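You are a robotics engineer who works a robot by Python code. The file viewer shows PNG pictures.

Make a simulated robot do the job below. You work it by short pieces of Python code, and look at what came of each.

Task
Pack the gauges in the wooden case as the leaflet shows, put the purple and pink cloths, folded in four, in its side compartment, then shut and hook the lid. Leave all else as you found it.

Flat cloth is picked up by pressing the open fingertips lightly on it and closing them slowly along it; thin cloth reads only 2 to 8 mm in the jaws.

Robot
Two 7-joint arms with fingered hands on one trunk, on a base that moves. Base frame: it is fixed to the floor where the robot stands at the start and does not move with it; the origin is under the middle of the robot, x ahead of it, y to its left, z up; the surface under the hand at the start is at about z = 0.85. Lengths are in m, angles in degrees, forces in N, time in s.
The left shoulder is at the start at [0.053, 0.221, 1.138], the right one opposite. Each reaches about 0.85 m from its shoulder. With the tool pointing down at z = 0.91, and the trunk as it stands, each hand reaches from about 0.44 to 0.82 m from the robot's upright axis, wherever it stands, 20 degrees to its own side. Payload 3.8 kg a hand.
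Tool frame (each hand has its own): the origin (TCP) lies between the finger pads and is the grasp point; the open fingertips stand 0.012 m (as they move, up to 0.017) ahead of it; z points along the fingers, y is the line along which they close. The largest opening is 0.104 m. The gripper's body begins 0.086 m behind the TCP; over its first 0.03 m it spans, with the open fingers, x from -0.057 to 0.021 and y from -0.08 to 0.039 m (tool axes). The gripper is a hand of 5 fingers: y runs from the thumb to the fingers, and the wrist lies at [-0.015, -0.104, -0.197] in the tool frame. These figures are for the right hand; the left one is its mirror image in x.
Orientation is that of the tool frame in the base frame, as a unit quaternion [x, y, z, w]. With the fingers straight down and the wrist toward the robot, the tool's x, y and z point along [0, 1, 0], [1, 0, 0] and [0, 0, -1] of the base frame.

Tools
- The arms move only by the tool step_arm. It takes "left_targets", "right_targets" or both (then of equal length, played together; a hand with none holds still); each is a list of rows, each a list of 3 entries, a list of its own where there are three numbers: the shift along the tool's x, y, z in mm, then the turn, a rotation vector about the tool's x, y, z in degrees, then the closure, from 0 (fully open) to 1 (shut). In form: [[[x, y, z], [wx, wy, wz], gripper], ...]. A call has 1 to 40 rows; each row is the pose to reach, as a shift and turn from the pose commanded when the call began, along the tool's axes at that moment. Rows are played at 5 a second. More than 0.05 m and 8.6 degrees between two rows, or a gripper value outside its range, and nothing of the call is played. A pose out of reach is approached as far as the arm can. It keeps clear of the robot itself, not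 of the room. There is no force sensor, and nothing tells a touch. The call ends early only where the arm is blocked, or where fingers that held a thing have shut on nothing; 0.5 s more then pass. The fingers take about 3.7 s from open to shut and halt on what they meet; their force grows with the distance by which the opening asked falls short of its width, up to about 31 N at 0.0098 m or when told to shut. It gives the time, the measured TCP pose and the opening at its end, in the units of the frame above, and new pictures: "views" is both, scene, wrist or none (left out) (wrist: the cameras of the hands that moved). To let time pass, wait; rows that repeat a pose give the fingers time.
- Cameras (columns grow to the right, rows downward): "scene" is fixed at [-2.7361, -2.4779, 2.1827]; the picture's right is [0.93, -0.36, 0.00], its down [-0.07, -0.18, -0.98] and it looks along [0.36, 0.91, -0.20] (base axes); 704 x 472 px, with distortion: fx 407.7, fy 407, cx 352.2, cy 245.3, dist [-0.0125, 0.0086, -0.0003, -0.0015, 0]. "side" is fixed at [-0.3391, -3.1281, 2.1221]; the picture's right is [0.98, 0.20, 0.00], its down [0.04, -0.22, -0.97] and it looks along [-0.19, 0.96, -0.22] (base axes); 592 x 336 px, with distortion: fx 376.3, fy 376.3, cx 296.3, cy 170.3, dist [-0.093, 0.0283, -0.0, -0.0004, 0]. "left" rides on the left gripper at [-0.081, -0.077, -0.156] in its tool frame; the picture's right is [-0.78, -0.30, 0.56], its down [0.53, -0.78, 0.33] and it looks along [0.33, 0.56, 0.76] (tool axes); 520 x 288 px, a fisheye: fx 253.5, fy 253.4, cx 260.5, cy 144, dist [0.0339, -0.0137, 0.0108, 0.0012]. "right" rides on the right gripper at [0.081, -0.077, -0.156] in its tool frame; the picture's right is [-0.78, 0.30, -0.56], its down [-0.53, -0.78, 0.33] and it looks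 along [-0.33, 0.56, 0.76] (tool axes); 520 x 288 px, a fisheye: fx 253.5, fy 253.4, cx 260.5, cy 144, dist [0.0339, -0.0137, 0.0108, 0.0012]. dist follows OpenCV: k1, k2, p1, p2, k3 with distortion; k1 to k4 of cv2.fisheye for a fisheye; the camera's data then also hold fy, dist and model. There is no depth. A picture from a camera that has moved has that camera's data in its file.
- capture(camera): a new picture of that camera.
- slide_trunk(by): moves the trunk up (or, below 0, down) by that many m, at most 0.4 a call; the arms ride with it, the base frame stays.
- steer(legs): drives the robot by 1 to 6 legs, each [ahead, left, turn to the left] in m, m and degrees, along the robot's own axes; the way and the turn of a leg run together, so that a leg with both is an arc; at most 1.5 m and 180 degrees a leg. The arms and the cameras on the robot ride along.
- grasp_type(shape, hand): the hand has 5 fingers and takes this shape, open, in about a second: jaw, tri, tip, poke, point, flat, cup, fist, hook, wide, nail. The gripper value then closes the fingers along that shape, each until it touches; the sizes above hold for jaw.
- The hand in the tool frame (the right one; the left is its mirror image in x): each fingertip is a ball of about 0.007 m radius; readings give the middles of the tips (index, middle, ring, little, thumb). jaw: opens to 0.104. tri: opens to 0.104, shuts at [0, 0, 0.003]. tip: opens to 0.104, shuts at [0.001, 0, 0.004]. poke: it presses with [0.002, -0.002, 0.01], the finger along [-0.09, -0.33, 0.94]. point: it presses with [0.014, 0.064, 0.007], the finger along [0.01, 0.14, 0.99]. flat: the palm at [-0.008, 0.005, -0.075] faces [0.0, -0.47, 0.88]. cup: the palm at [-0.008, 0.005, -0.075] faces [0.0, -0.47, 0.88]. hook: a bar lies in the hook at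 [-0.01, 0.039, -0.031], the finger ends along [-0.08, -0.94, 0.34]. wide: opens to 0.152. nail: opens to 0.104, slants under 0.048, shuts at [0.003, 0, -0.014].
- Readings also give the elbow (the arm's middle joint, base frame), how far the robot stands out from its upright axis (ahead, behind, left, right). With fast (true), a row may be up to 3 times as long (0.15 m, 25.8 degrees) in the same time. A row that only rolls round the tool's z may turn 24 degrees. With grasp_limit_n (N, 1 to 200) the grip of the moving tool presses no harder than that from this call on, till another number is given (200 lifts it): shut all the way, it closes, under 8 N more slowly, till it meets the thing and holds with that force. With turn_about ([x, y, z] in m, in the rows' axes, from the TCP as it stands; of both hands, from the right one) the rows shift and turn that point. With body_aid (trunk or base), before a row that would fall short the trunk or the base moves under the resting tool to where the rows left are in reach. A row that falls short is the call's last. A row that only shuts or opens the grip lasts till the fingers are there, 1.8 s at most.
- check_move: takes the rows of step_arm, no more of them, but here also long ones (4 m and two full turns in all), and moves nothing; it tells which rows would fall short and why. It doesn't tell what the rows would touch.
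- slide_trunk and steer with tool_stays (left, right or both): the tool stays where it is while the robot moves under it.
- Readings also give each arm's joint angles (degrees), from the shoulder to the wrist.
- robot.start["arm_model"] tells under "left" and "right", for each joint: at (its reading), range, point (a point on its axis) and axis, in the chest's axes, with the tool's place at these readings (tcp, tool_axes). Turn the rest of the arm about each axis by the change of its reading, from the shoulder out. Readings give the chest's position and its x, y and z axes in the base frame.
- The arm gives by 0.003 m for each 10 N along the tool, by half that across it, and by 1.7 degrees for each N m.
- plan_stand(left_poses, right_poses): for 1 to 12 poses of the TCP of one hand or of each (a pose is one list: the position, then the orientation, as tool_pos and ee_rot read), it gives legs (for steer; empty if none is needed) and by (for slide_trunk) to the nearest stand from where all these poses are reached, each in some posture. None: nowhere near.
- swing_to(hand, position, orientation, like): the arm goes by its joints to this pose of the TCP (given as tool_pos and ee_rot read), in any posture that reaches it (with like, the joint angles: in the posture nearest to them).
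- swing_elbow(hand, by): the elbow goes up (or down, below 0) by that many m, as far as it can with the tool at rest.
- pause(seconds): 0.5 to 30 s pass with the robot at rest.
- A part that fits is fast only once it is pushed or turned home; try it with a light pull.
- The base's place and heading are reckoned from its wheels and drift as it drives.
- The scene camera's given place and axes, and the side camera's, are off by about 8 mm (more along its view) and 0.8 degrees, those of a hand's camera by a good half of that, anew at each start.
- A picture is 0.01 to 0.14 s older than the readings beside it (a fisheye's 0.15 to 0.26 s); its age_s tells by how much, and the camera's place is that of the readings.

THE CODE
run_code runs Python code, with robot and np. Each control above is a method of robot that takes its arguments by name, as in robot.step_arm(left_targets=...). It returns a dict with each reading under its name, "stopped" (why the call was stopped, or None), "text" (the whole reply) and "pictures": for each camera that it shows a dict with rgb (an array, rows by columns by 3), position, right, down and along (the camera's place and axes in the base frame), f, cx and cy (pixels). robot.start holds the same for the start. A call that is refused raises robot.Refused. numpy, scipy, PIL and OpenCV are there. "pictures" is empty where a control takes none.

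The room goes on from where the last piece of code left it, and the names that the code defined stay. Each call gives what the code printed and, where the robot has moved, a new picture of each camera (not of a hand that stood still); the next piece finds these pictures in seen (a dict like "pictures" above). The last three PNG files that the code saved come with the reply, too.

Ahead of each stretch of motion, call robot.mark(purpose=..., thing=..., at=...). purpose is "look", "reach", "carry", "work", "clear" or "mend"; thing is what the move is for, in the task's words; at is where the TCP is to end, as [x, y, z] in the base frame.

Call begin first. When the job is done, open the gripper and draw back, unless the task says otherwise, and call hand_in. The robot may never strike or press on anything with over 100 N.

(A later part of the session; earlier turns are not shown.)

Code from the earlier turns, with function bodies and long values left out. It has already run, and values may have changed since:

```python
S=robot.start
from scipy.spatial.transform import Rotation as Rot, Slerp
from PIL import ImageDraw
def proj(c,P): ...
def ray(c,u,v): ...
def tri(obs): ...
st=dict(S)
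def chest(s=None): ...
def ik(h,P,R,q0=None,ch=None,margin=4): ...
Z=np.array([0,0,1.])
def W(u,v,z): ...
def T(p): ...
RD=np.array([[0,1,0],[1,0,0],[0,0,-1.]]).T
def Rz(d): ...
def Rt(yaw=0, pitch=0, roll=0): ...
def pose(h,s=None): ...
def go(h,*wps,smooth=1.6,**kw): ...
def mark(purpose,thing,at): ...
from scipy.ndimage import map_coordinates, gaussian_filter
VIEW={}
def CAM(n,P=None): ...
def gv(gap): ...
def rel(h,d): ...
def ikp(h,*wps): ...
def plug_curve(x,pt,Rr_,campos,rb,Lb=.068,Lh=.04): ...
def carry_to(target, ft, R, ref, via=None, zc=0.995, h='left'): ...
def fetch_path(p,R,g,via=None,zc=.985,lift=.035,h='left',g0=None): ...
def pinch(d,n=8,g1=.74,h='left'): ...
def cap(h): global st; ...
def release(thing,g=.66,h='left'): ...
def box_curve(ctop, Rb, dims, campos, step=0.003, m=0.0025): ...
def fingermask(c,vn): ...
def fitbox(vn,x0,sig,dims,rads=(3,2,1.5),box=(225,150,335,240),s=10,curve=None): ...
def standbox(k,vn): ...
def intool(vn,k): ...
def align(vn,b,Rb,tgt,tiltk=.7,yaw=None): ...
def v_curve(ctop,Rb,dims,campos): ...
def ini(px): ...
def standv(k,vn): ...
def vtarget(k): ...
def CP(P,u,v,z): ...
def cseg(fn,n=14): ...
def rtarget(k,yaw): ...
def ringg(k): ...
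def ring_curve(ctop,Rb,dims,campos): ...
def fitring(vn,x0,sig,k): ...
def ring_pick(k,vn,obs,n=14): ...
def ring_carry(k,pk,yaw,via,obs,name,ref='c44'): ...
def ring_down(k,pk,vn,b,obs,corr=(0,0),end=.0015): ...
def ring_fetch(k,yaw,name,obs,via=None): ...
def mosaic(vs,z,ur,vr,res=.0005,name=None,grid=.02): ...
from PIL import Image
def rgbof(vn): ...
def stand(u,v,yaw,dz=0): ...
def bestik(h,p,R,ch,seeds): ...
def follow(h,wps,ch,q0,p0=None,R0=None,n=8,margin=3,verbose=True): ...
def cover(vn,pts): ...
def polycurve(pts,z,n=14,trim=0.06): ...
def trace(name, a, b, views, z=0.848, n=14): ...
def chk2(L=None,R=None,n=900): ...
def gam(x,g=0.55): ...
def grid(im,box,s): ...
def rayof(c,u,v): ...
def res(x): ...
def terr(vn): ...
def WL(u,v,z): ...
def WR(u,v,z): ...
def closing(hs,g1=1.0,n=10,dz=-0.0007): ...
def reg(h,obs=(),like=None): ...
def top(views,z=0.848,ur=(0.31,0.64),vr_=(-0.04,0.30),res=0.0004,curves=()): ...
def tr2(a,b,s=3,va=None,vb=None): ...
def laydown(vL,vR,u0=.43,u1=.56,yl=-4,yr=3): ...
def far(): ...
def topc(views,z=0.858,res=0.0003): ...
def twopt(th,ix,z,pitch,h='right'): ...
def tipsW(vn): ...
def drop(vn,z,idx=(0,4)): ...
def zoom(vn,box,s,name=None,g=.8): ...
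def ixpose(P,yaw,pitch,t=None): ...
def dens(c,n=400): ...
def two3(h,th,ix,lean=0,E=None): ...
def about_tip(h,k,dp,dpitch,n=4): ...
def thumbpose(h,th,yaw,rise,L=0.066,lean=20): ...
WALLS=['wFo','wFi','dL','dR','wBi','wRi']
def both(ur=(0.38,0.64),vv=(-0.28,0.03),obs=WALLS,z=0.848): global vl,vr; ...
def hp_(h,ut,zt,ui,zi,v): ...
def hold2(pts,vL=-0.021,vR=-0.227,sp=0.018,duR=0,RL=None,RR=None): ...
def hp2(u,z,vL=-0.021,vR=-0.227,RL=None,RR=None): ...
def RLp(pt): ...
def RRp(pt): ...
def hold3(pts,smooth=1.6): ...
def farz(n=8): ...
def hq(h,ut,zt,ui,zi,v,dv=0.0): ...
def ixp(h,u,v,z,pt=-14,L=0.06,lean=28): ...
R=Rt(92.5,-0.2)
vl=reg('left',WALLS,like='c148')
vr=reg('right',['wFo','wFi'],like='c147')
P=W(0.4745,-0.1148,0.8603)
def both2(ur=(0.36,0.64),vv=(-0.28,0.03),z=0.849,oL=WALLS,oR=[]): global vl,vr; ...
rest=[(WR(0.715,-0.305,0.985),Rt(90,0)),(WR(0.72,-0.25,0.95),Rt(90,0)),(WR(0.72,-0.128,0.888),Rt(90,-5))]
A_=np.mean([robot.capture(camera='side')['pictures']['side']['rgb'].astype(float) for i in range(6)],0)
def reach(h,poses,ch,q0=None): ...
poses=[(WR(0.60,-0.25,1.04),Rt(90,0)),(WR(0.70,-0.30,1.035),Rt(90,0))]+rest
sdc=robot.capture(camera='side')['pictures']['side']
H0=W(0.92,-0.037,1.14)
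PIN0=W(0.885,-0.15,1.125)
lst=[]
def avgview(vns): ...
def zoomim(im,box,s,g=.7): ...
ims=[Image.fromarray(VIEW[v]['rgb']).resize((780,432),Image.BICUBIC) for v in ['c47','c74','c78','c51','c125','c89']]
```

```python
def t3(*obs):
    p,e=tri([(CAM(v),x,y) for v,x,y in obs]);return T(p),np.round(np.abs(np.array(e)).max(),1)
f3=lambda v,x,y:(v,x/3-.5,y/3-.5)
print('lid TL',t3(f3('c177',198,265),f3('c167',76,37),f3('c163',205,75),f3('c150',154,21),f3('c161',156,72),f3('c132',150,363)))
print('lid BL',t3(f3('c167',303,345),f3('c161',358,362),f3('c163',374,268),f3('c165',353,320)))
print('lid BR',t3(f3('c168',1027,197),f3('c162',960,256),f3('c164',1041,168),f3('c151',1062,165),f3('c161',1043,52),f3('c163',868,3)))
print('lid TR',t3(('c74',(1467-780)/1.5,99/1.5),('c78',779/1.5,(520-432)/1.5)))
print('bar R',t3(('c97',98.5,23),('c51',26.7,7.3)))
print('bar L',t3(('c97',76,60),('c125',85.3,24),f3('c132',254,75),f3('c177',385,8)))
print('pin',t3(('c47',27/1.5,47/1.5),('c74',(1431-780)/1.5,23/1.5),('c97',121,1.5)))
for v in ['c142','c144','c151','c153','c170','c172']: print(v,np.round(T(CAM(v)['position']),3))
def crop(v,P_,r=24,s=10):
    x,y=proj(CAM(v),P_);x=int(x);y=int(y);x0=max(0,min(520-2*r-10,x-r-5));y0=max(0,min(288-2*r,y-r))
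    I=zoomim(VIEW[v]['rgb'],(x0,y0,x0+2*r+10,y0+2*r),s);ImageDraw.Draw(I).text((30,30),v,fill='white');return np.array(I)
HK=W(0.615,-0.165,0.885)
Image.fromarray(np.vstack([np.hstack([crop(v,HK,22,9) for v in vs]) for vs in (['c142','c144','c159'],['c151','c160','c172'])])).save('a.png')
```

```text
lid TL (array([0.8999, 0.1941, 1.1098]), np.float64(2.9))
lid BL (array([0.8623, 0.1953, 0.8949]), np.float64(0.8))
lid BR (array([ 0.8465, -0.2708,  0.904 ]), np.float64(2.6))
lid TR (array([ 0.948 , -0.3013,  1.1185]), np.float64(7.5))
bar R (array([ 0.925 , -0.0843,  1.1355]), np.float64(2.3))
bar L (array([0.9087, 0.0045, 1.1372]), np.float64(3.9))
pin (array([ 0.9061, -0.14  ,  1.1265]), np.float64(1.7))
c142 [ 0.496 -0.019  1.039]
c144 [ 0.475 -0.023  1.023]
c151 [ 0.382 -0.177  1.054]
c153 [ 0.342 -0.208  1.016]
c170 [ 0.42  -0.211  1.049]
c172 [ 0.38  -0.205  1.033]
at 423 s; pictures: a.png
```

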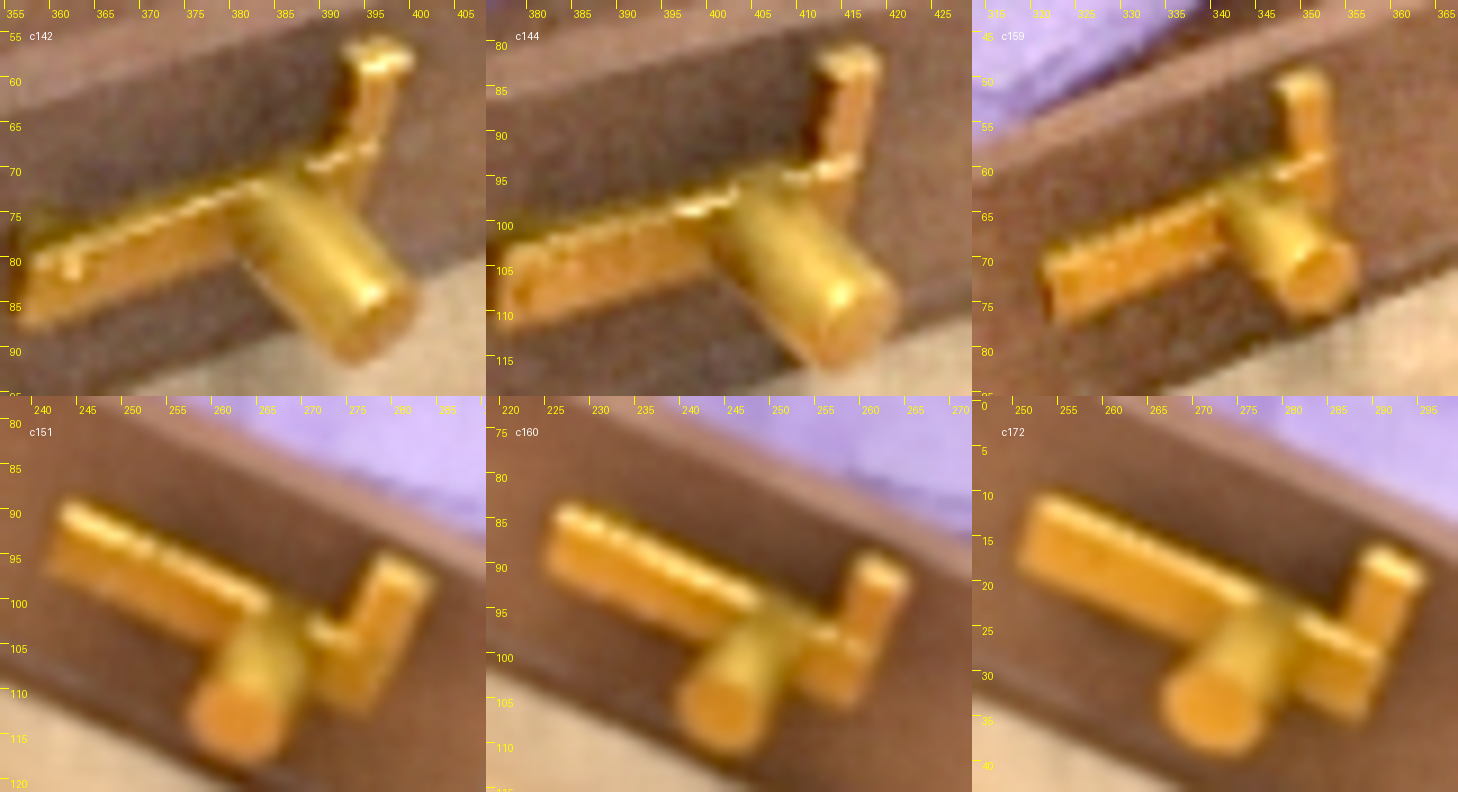

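```python
print('knob end',t3(('c142',395.3,87.3),('c144',415.7,110.7),('c159',352,72.2),('c151',262.5,113.3),('c160',244.5,106.5),('c172',272.2,34)))
print('knob root',t3(('c142',385,74.5),('c144',404.5,99.5),('c159',344.3,65.5),('c151',267,104),('c160',249.5,98.3),('c172',277,26)))
print('arm left top',t3(('c142',358,80.5),('c144',376.5,104),('c159',322,71),('c151',243,90.3),('c160',225.8,84.6),('c172',252.5,11.5)))
print('arm left bot',t3(('c142',356.5,88),('c144',375.5,112.5),('c159',322.5,77.5),('c151',241.2,96.5),('c160',224.8,91),('c172',250.5,18.5)))
print('arm right bot',t3(('c151',276.3,112.8),('c160',258.5,106.3),('c172',288.3,35.3),('c144',415.3,101.5),('c142',394,75.5)))
print('tip top',t3(('c142',396.5,57.8),('c144',416,82.5),('c159',350.5,50.8),('c151',281,97.3),('c160',262.3,91),('c172',292.2,18.2)))
print('pivot',t3(('c142',362,81.8),('c144',380.5,107),('c151',246,94.3),('c172',256,16.5)))
HG=np.array([0.853,0.899])
def lidpt(th,r,d,v):
    # th: opening angle; r along the lid from the hinge, d off the rim plane toward the lid's top
    a=np.radians(th);return np.array([HG[0]-r*np.cos(a)+d*np.sin(a)+0.014*(v+0.037),v,HG[1]+r*np.sin(a)+d*np.cos(a)])
def lidco(P_,th=102):
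    a=np.radians(th);x=P_[0]-HG[0]-0.014*(P_[1]+0.037);z=P_[2]-HG[1];return np.round([-x*np.cos(a)+z*np.sin(a),x*np.sin(a)+z*np.cos(a)],4)
for P_ in [(0.8999,0.1941,1.1098),(0.925,-0.0843,1.1355),(0.9087,0.0045,1.1372),(0.9061,-0.14,1.1265)]: print(lidco(P_))
```

```text
knob end (array([ 0.6002, -0.1701,  0.8796]), np.float64(1.1))
knob root (array([ 0.6167, -0.1698,  0.8807]), np.float64(0.7))
arm left top (array([ 0.6179, -0.1382,  0.8843]), np.float64(0.9))
arm left bot (array([ 0.6182, -0.1384,  0.8744]), np.float64(0.6))
arm right bot (array([ 0.6164, -0.184 ,  0.8753]), np.float64(1.0))
tip top (array([ 0.6181, -0.1811,  0.8967]), np.float64(0.8))
pivot (array([ 0.6184, -0.1434,  0.8798]), np.float64(0.9))
[ 0.2153 -0.0011]
[0.2464 0.0219]
[0.2445 0.0044]
[0.2339 0.0061]
at 423 s; pictures: none, as the robot has not moved
```

```python
ch=stand(0.084,0.012,8)
print([(e,q[3]) for e,q in reach('right',poses,ch)])
print(reach('right',[(WR(*lidpt(th,0.25,0.02,-0.04)),Rt(0,pt)) for th,pt in [(102,30),(75,38),(50,45),(25,53),(0,60)]],ch,q0=[86,74,-80,113,66,-40,50]))
wp=[(P+Z*0.06,R,1.0,0.015),(WR(0.49,-0.15,0.995),Rt(90,0),1.0,0.025),(WR(0.525,-0.245,1.04),Rt(82,0),1.0,0.025)]
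mark('carry','pink cloth',wp[-1][0])
r=go('right',*wp,views=None)
both2();farz()
```

```text
[(np.float64(0.0), 90), (np.float64(0.0), 48), (np.float64(0.0), 43), (np.float64(0.0), 51), (np.float64(0.0), 59)]
[(np.float64(0.0), [105, 14, -74, 41, 39, -52, 44]), (np.float64(0.0), [97, 36, -71, 92, 23, -71, 65]), (np.float64(0.0), [90, 46, -74, 120, 9, -82, 78]), (np.float64(0.0), [79, 50, -86, 134, -17, -91, 90]), (np.float64(0.0), [67, 47, -100, 127, -44, -95, 101])]
right T [ 0.5273 -0.2397  1.0455] yaw,pitch,roll [81.9  0.3 -0.1] gap 0.0 q [96.8, 58.4, -71.1, 84.7, 117.7, -85.0, -52.7] t 426.0
   err mm [-1.5 -1.   0.5] rows 14
c181 91 mad px 0.2 pose err mm/deg [ 6.1 -1.  -2.2] [ 0.13  0.85 -0.63]
c181 c182 [ 0.0045 -0.0004 -0.0022] [-0.0037 -0.0063 -0.0067]
[[ 0.5218 -0.2432  1.0349]
 [ 0.5219 -0.2595  1.0353]]
at 429 s; pictures: scene, right, side, b.png, c.png, f.png
```

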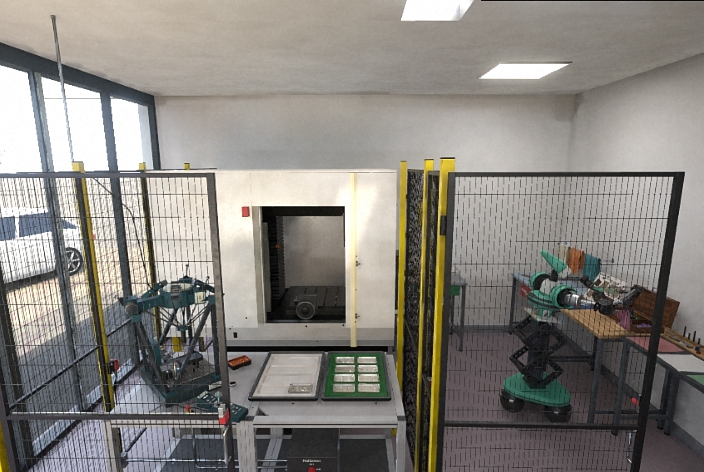

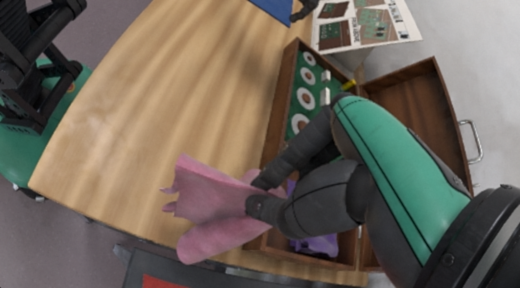

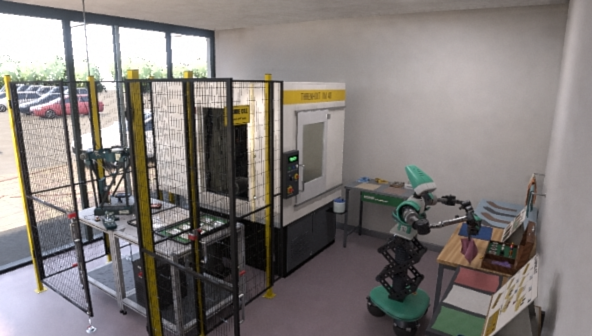

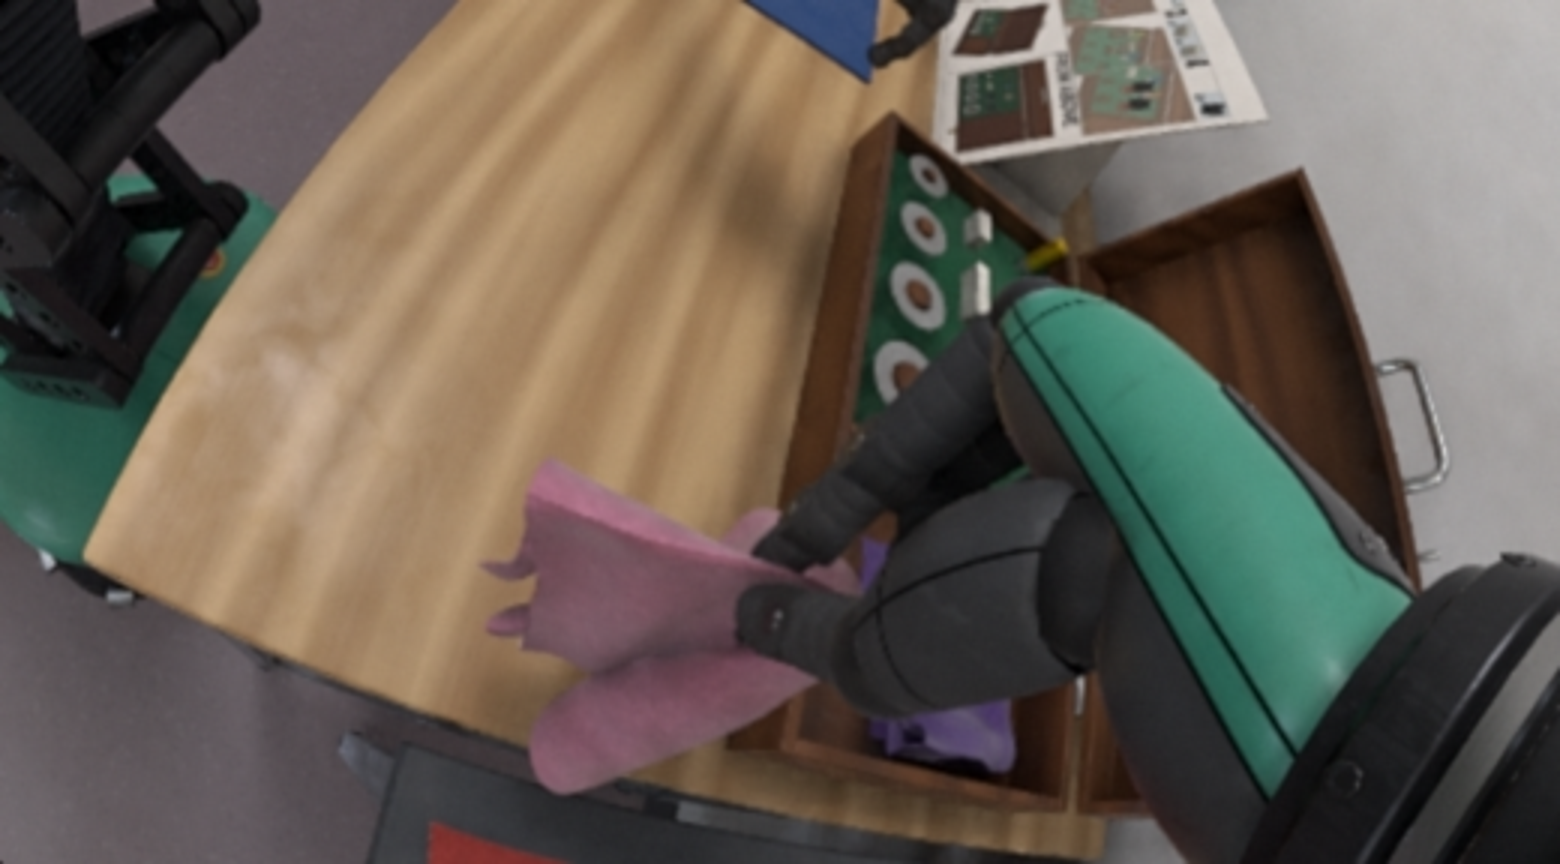

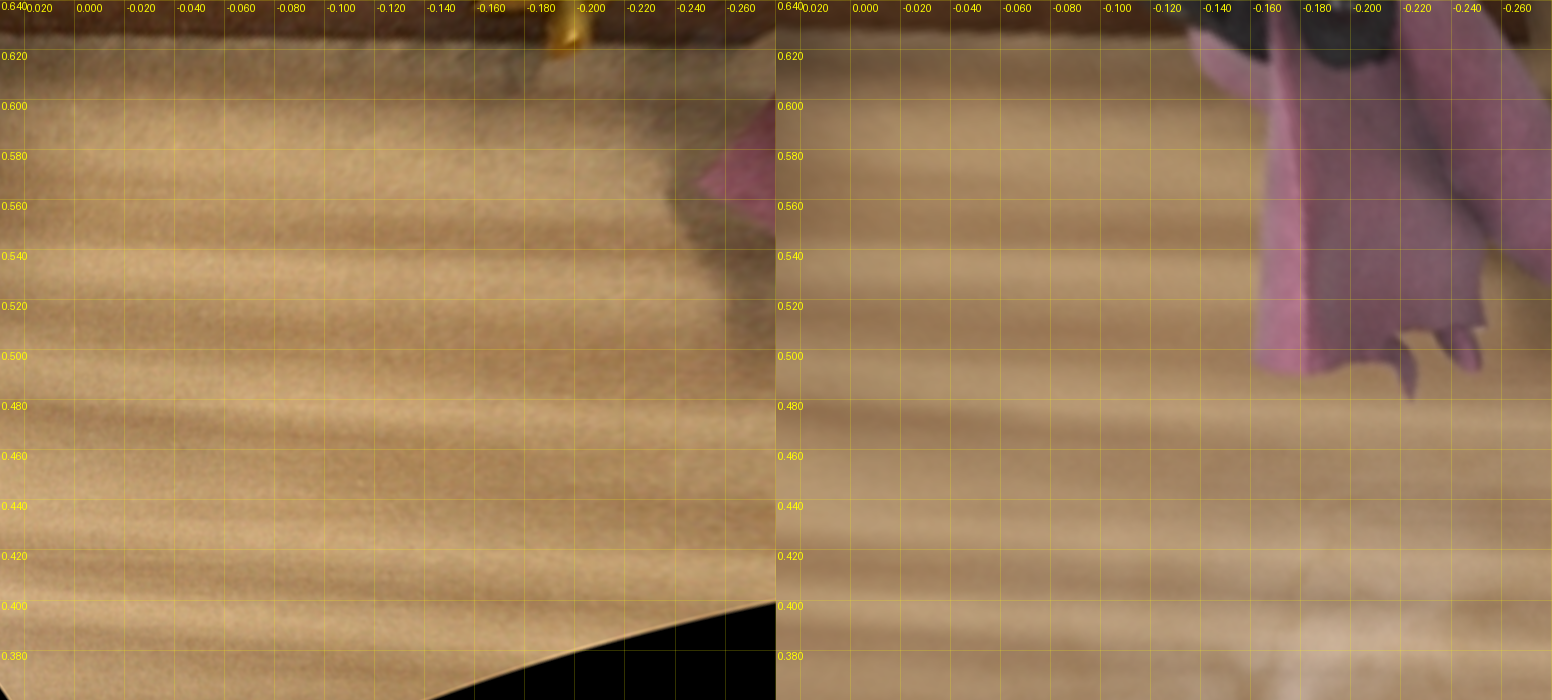

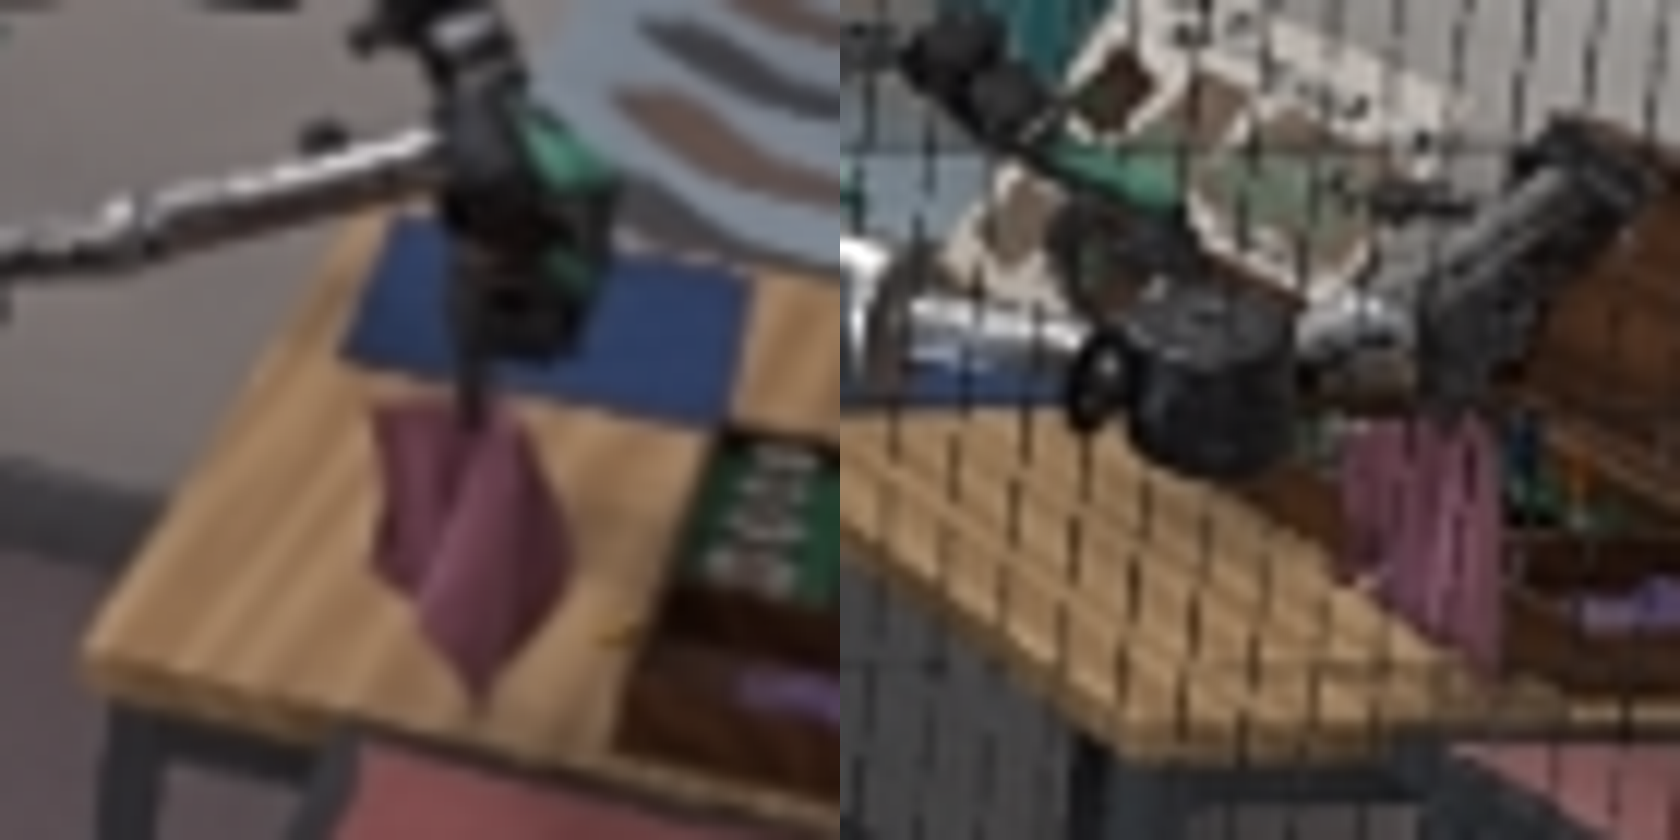

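```python
VLID1=vr
Image.fromarray(VIEW[vl]['rgb']).resize((1560,864),Image.BICUBIC).save('a.png')
zoom(vr,(150,140,300,275),8,'b.png',g=0.7)
```

```text
at 429 s; pictures: a.png, b.png
```

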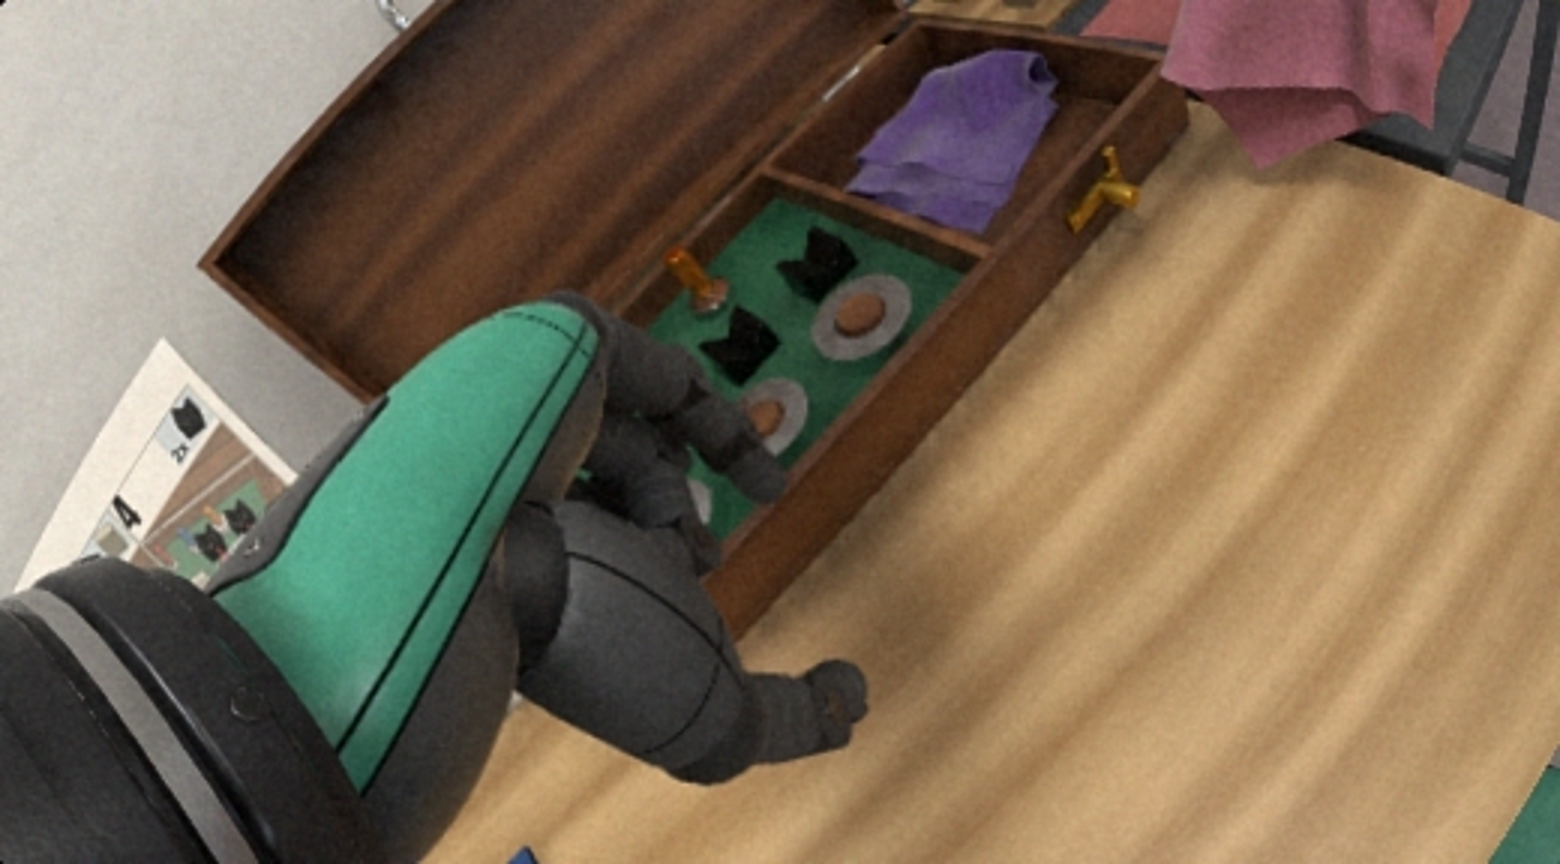

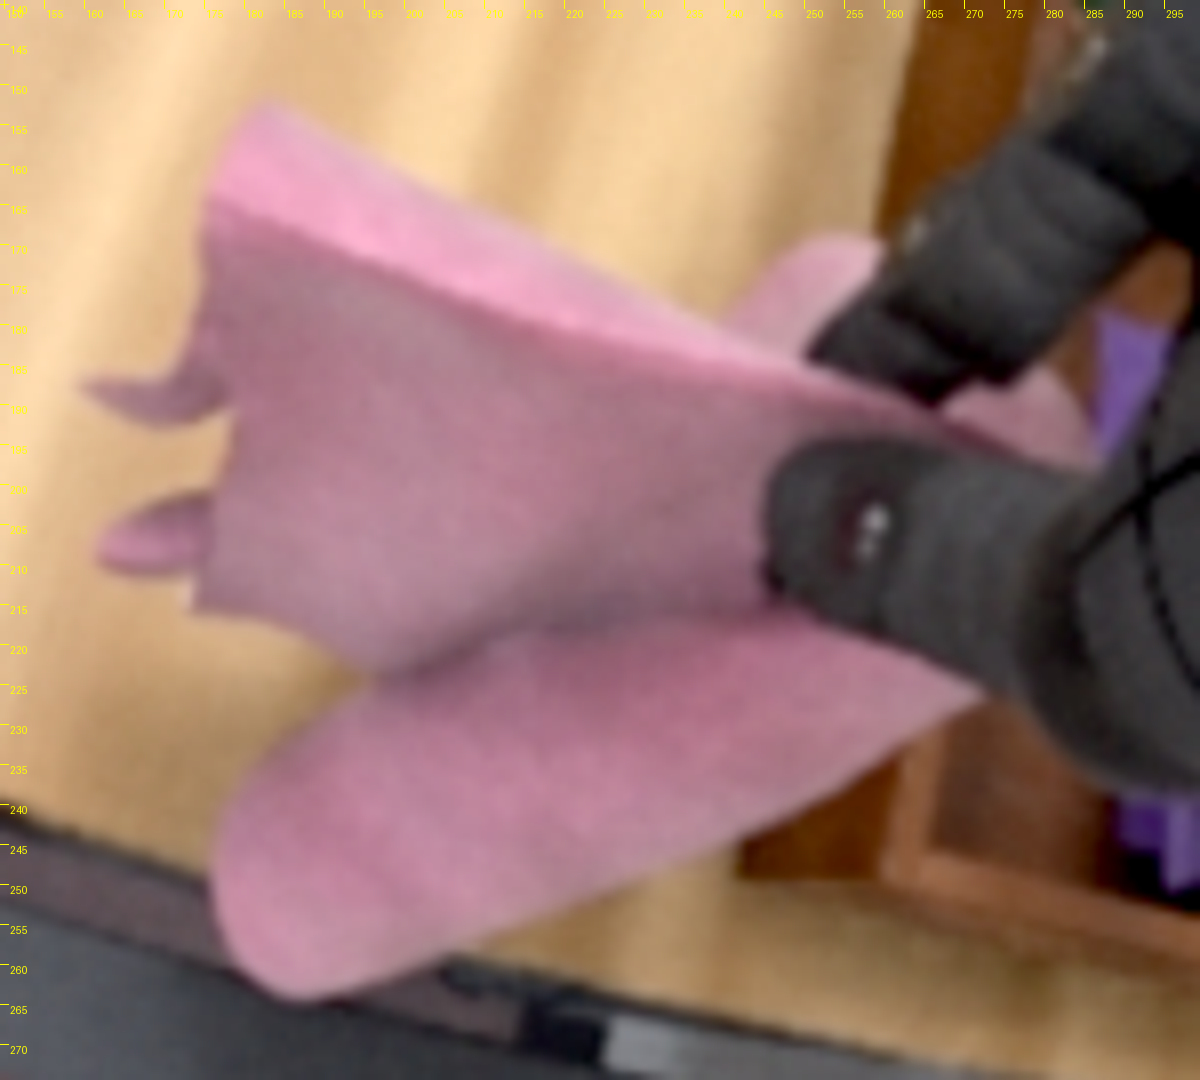

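```python
sdc=dict(robot.capture(camera='side')['pictures']['side'])
for nm,P_ in [('table corner',W(0.315,-0.293,0.8465)),('knob',W(0.60,-0.17,0.88)),('case corner bot',W(0.624,-0.2726,0.8465)),('pinch',W(0.522,-0.251,1.035))]:
    x,y=proj(sdc,P_);print(nm,(x+.5-430)*12,(y+.5-205)*12)
cL_=CAM(vl);cR_=CAM(vr)
for nm,a in [('low tip',(1260,168)),('left half far',(1163,78)),('left half near',(1433,125))]:
    rr=ray(cL_,a[0]/3-.5,a[1]/3-.5);o=T(cL_['position']);d=T(cL_['position']+rr)-o
    print(nm)
    for vv_ in (-0.20,-0.22,-0.24,-0.26,-0.28,-0.30):
        P_=o+d*(vv_-o[1])/d[1];x,y=proj(sdc,W(*P_));print('  ',np.round(P_,3),'side',round((x+.5-430)*12),round((y+.5-205)*12),'right',np.round(proj(cR_,W(*P_))),'dist',round(np.linalg.norm(P_-[0.522,-0.251,1.035]),3))
```

```text
table corner 71.51354573255844 644.2875508157533
knob 580.9812461157476 621.3653954038034
case corner bot 594.1262386358696 745.2354071960804
pinch 459.5523954038217 410.3969020667338
low tip
   [ 0.542 -0.2    0.897] side 479 594 right [218. 181.] dist 0.148
   [ 0.551 -0.22   0.878] side 487 638 right [215. 200.] dist 0.163
   [ 0.561 -0.24   0.859] side 496 682 right [212. 217.] dist 0.181
   [ 0.571 -0.26   0.839] side 504 728 right [210. 234.] dist 0.202
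   [ 0.581 -0.28   0.82 ] side 512 773 right [207. 248.] dist 0.225
   [ 0.591 -0.3    0.801] side 521 820 right [206. 262.] dist 0.249
left half far
   [ 0.589 -0.2    0.937] side 567 551 right [265. 187.] dist 0.129
   [ 0.602 -0.22   0.921] side 583 593 right [264. 207.] dist 0.143
   [ 0.616 -0.24   0.904] side 599 634 right [262. 226.] dist 0.161
   [ 0.629 -0.26   0.888] side 615 677 right [261. 242.] dist 0.182
   [ 0.643 -0.28   0.872] side 631 720 right [260. 258.] dist 0.205
   [ 0.656 -0.3    0.855] side 647 763 right [259. 272.] dist 0.23
left half near
   [ 0.462 -0.2    0.951] side 356 488 right [173. 141.] dist 0.115
   [ 0.466 -0.22   0.936] side 354 523 right [166. 164.] dist 0.119
   [ 0.469 -0.24   0.92 ] side 352 559 right [160. 185.] dist 0.127
   [ 0.473 -0.26   0.905] side 351 595 right [155. 206.] dist 0.139
   [ 0.477 -0.28   0.89 ] side 349 631 right [150. 225.] dist 0.155
   [ 0.481 -0.3    0.874] side 347 668 right [146. 242.] dist 0.173
at 429 s; pictures: none, as the robot has not moved
```

```python
pLn=W(0.50,0.02,1.0);RLn=Rt(-48,28,-12)
def viewof(h,p,R):
    c=dict(CAM(vl if h=='left' else vr));p0,R0=pose(h);Rr_=R@R0.T
    c['position']=p+Rr_@(np.array(c['position'])-p0)
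    for k in ('right','down','along'): c[k]=Rr_@np.array(c[k])
    return c
for pp,RR in [(pLn,RLn),(W(0.50,0.04,1.0),Rt(-30,30,-15)),(W(0.48,0.04,0.97),Rt(-30,35,-20)),(W(0.50,0.05,0.98),Rt(-25,25,-25))]:
    c=viewof('left',pp,RR);print(np.round(T(c['position']),2),[np.round(proj(c,W(*x))).tolist() for x in [(0.522,-0.251,1.035),(0.56,-0.25,0.85),(0.46,-0.24,0.92),(0.59,-0.2,0.94),(0.73,-0.18,0.88)]]);ikp('left',(pp,RR))
```

```text
[0.37 0.1  1.11] [[337.0, 28.0], [353.0, 129.0], [398.0, 93.0], [311.0, 105.0], [259.0, 144.0]]
rows 6 worst 0.0 q [ 75.  58. -68. 119.  81. -32.  11.]
[0.35 0.09 1.11] [[397.0, 22.0], [401.0, 129.0], [450.0, 101.0], [360.0, 97.0], [306.0, 126.0]]
rows 5 worst 0.0 q [ 71.  63. -67. 129.  44. -34.  52.]
[0.33 0.1  1.07] [[377.0, 27.0], [383.0, 134.0], [429.0, 101.0], [342.0, 99.0], [290.0, 131.0]]
rows 6 worst 0.0 q [ 59.  66. -64. 131.  32. -22.  58.]
[0.37 0.11 1.11] [[407.0, 23.0], [391.0, 127.0], [445.0, 107.0], [358.0, 89.0], [296.0, 111.0]]
rows 5 worst 0.0 q [ 70.  64. -68. 125.  56. -29.  49.]
at 429 s; pictures: none, as the robot has not moved
```

```python
pLn=W(0.52,0.03,0.985);RLn=Rt(-40,30,-12)
mark('look','pink cloth',pLn)
r=go('left',(pLn,RLn,None,0.03),views=None)
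vl=reg('left',WALLS,like=vl)
ims=[cap('left')['rgb'].astype(float) for i in range(4)]
Image.fromarray(VIEW[vl]['rgb']).resize((1560,864),Image.BICUBIC).save('a.png')
zoomim(np.mean(ims,0),(300,0,470,150),7).save('b.png')
```

```text
left T [0.5208 0.0297 0.9851] yaw,pitch,roll [-39.7  29.8 -12. ] gap 0.0482 q [72.9, 58.4, -69.3, 119.8, 61.5, -28.7, 28.9] t 430.6
   err mm [ 0.8 -0.3  0.1] rows 6
c183 58 mad px 0.21 pose err mm/deg [ 6.2 -1.  -2.3] [ 0.24  0.7  -0.71]
at 431 s; pictures: scene, left, side, a.png, b.png
```

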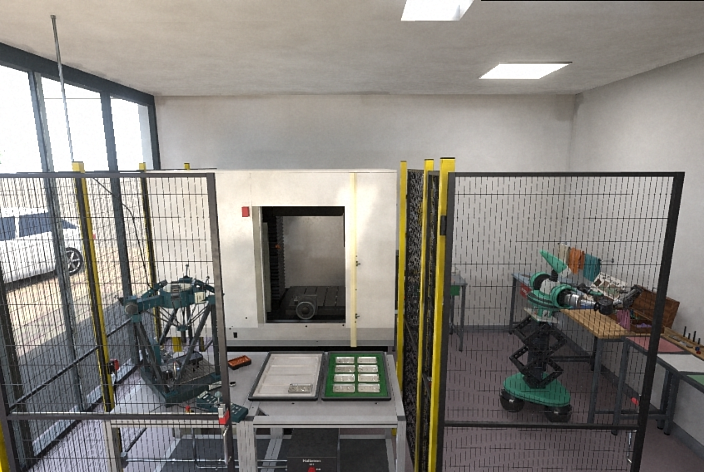

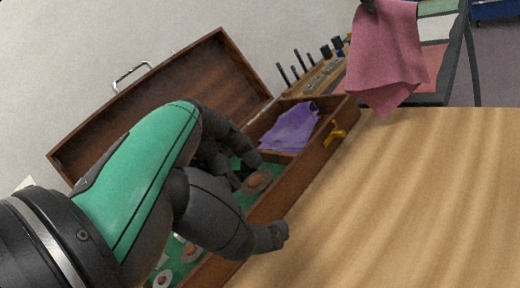

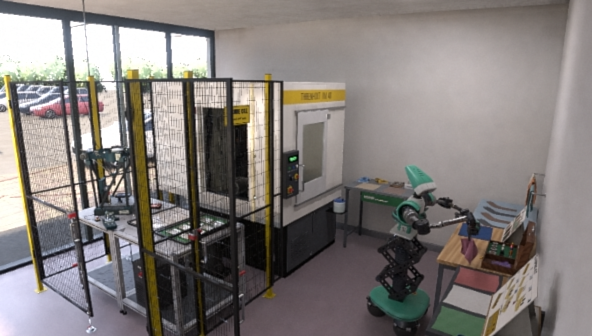

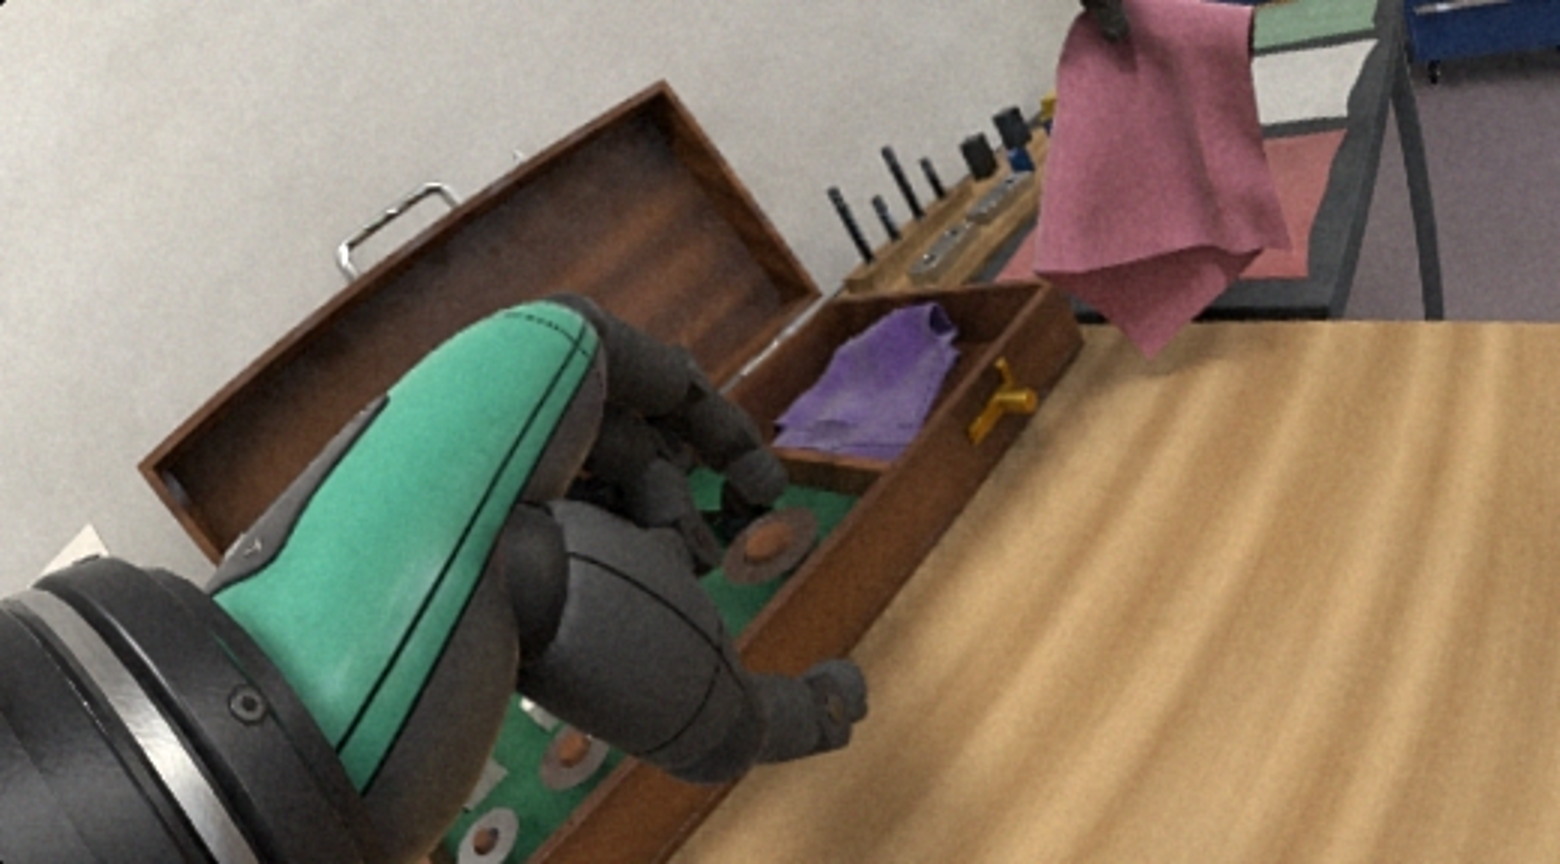

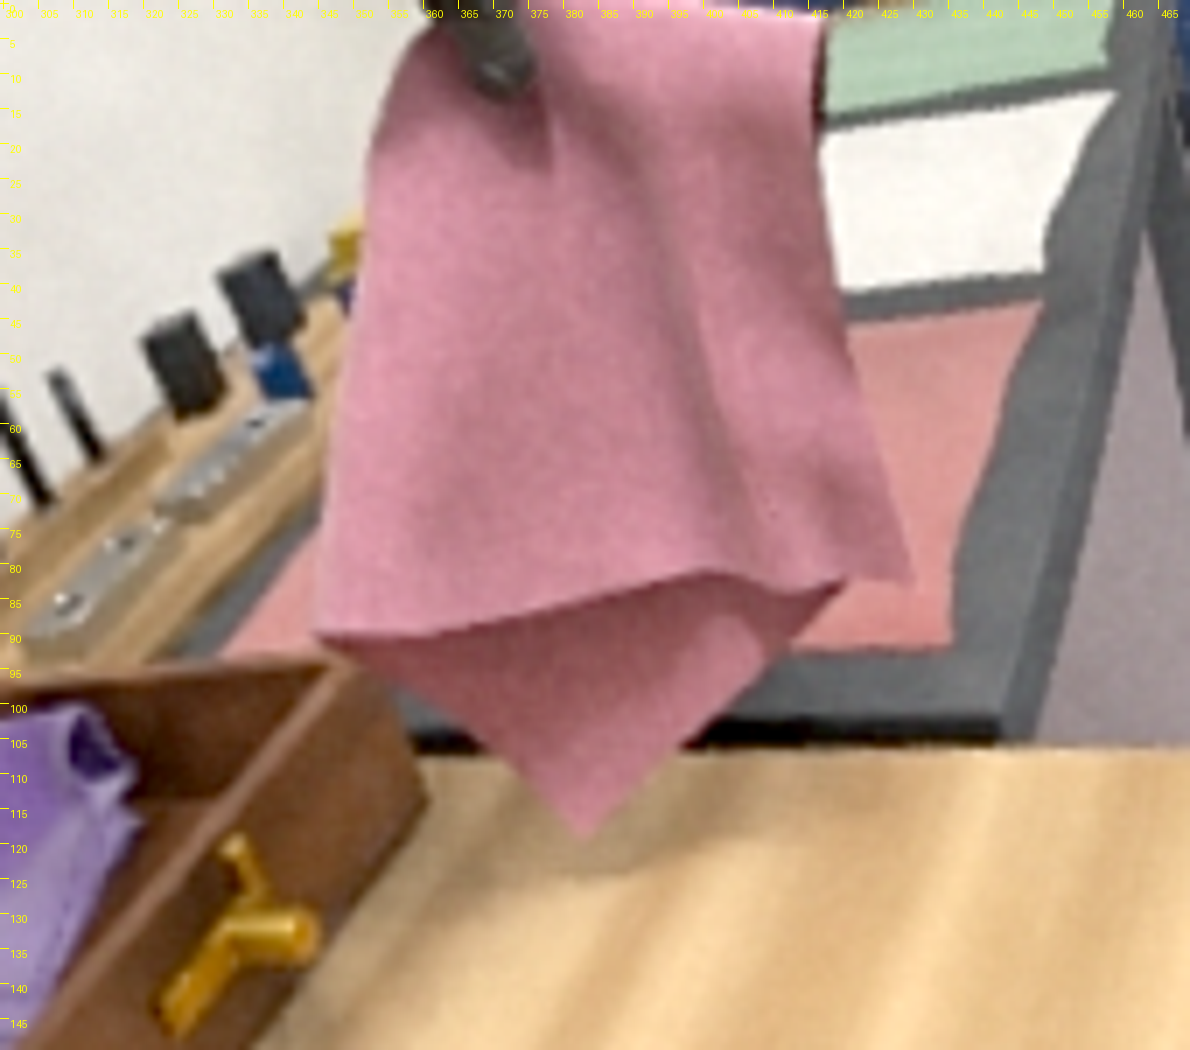

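```python
VLID2=vl
print(t3(f3('c181',1260,168),('c183',383,119.5)))
for i in range(80,96):
    vn='c%d'%i
    if vn in VIEW:
        c=VIEW[vn];t=np.array(c['tips']);e=Rot.from_matrix((Rz(-21)@RD).T@c['pose'][1]).as_euler('ZXY',degrees=True)
        print(vn,c['hand'],np.round(T(c['pose'][0]),3),np.round(-e[:2]),'span',round(t[0][1]-t[4][1],4),'mid z',t[1][2])
vs=[v for v in ['c%d'%i for i in range(80,94)] if v in VIEW][:12]
ims=[]
for v in vs:
    I=Image.fromarray(VIEW[v]['rgb']);ImageDraw.Draw(I).text((5,5),v,fill='red');ims.append(np.array(I))
while len(ims)<12: ims.append(ims[0]*0)
Image.fromarray(np.vstack([np.hstack(ims[i:i+3]) for i in range(0,12,3)])).save('a.png')
```

```text
(array([ 0.5636, -0.2433,  0.8549]), np.float64(0.4))
c80 right [0.563 0.043 0.865] [3. 2.] span 0.063 mid z 0.0035
c81 left [0.5   0.335 0.987] [-25.   0.] span 0.0618 mid z 0.0042
c82 right [0.49  0.156 0.911] [87.  1.] span 0.0619 mid z 0.0035
c83 left [0.5   0.335 0.987] [-25.   0.] span 0.0618 mid z 0.0042
c84 right [0.49  0.156 0.865] [87.  1.] span 0.0677 mid z 0.0043
c85 left [0.499 0.335 0.987] [-25.   0.] span 0.0618 mid z 0.0042
c86 right [0.49  0.156 0.865] [87.  2.] span 0.0124 mid z 0.0031
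c87 left [0.5   0.335 0.987] [-25.   0.] span 0.0618 mid z 0.0042
c88 right [0.496 0.128 1.045] [80.  0.] span 0.0044 mid z 0.0044
c89 left [0.479 0.02  1.022] [-35.  -0.] span 0.0618 mid z 0.0042
c90 right [ 0.636 -0.187  1.044] [-1. -0.] span 0.0032 mid z 0.0059
c91 left [0.479 0.02  1.022] [-35.  -0.] span 0.0618 mid z 0.0042
c92 right [ 0.791 -0.186  0.889] [0. 7.] span 0.0032 mid z 0.0059
c93 left [0.478 0.02  1.023] [-35.   0.] span 0.0618 mid z 0.0042
c94 right [ 0.811 -0.17   0.876] [ 0. 16.] span 0.0032 mid z 0.0059
c95 left [0.48  0.02  1.022] [-35.  -0.] span 0.0618 mid z 0.0042
at 431 s; pictures: a.png
```

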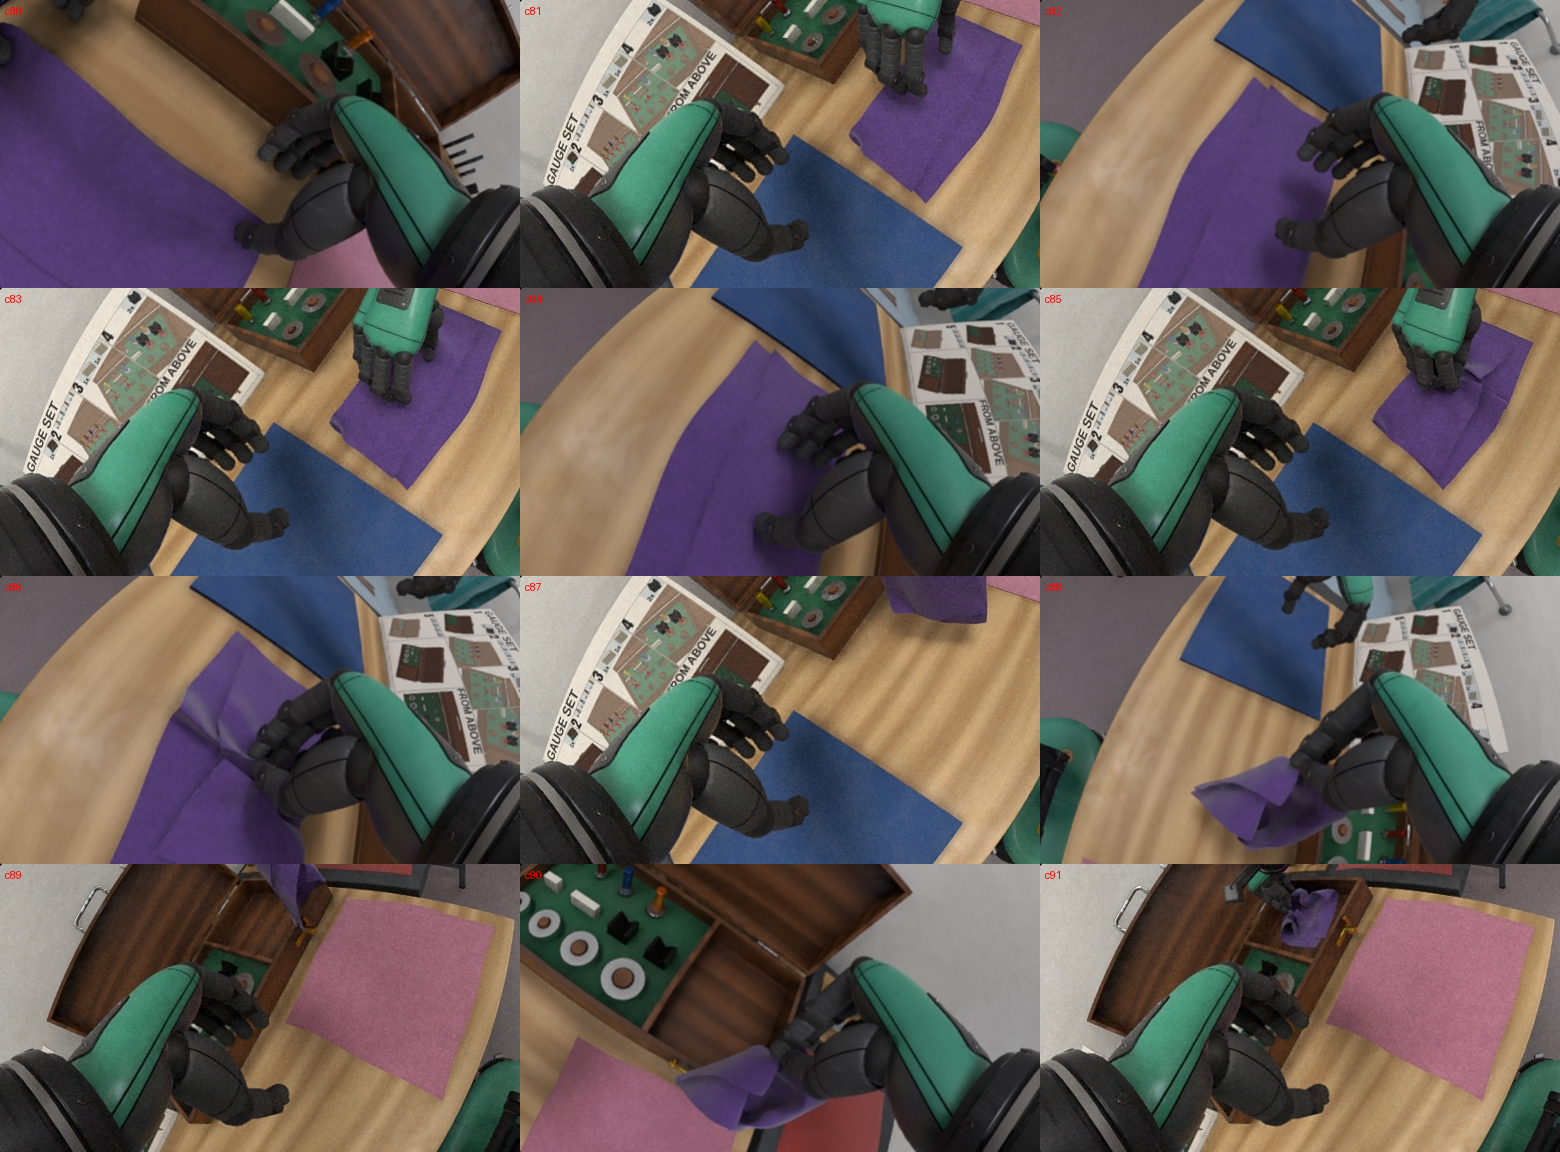

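```python
print(t3(f3('c181',1433,125),('c183',429.5,82.5),('c182',159.5,187.5)))
def Rl(yaw,lean,pitch=0): return Rt(yaw,0,0)@Rot.from_euler('y',lean,degrees=True).as_matrix()@Rot.from_euler('x',-pitch,degrees=True).as_matrix()
wR=[(WR(0.52,-0.225,1.08),Rt(45,0),1.0,0.02),(WR(0.51,-0.20,1.115),Rt(0,0),1.0,0.02)]
wL=[(W(0.51,0.03,1.0),Rl(-20,-45,15),gv(.03),0.02),(W(0.515,-0.055,1.01),Rl(0,-75),gv(.022),0.02)]
ex=[(W(0.52,-0.15,1.005),Rl(0,-75)),(W(0.50,-0.05,1.15),Rl(0,-30)),(W(0.49,-0.06,1.23),Rl(0,0))]
chk2(L=[x[:2] for x in wL]+ex[:1],R=[x[:2] for x in wR]+[wR[-1][:2]],n=700)
ikp('right',*wR);ikp('left',*wL);ikp('left',*(wL+ex[:1]));ikp('left',*(wL+ex))
```

```text
(array([ 0.4701, -0.242 ,  0.9192]), np.float64(0.7))
every row is in reach
--
rows 13 worst 0.0 q [113.  58. -77. 112.  77. -89.  53.]
rows 12 worst 0.0 q [ 50.  43. -53. 117.  45. -27.  95.]
rows 14 worst 0.0 q [ 50.  23. -55. 108.  30. -34.  99.]
rows 24 worst 0.0 q [ 117.    6.  -61.   81.   66. -111.   65.]
at 431 s; pictures: scene, side
```

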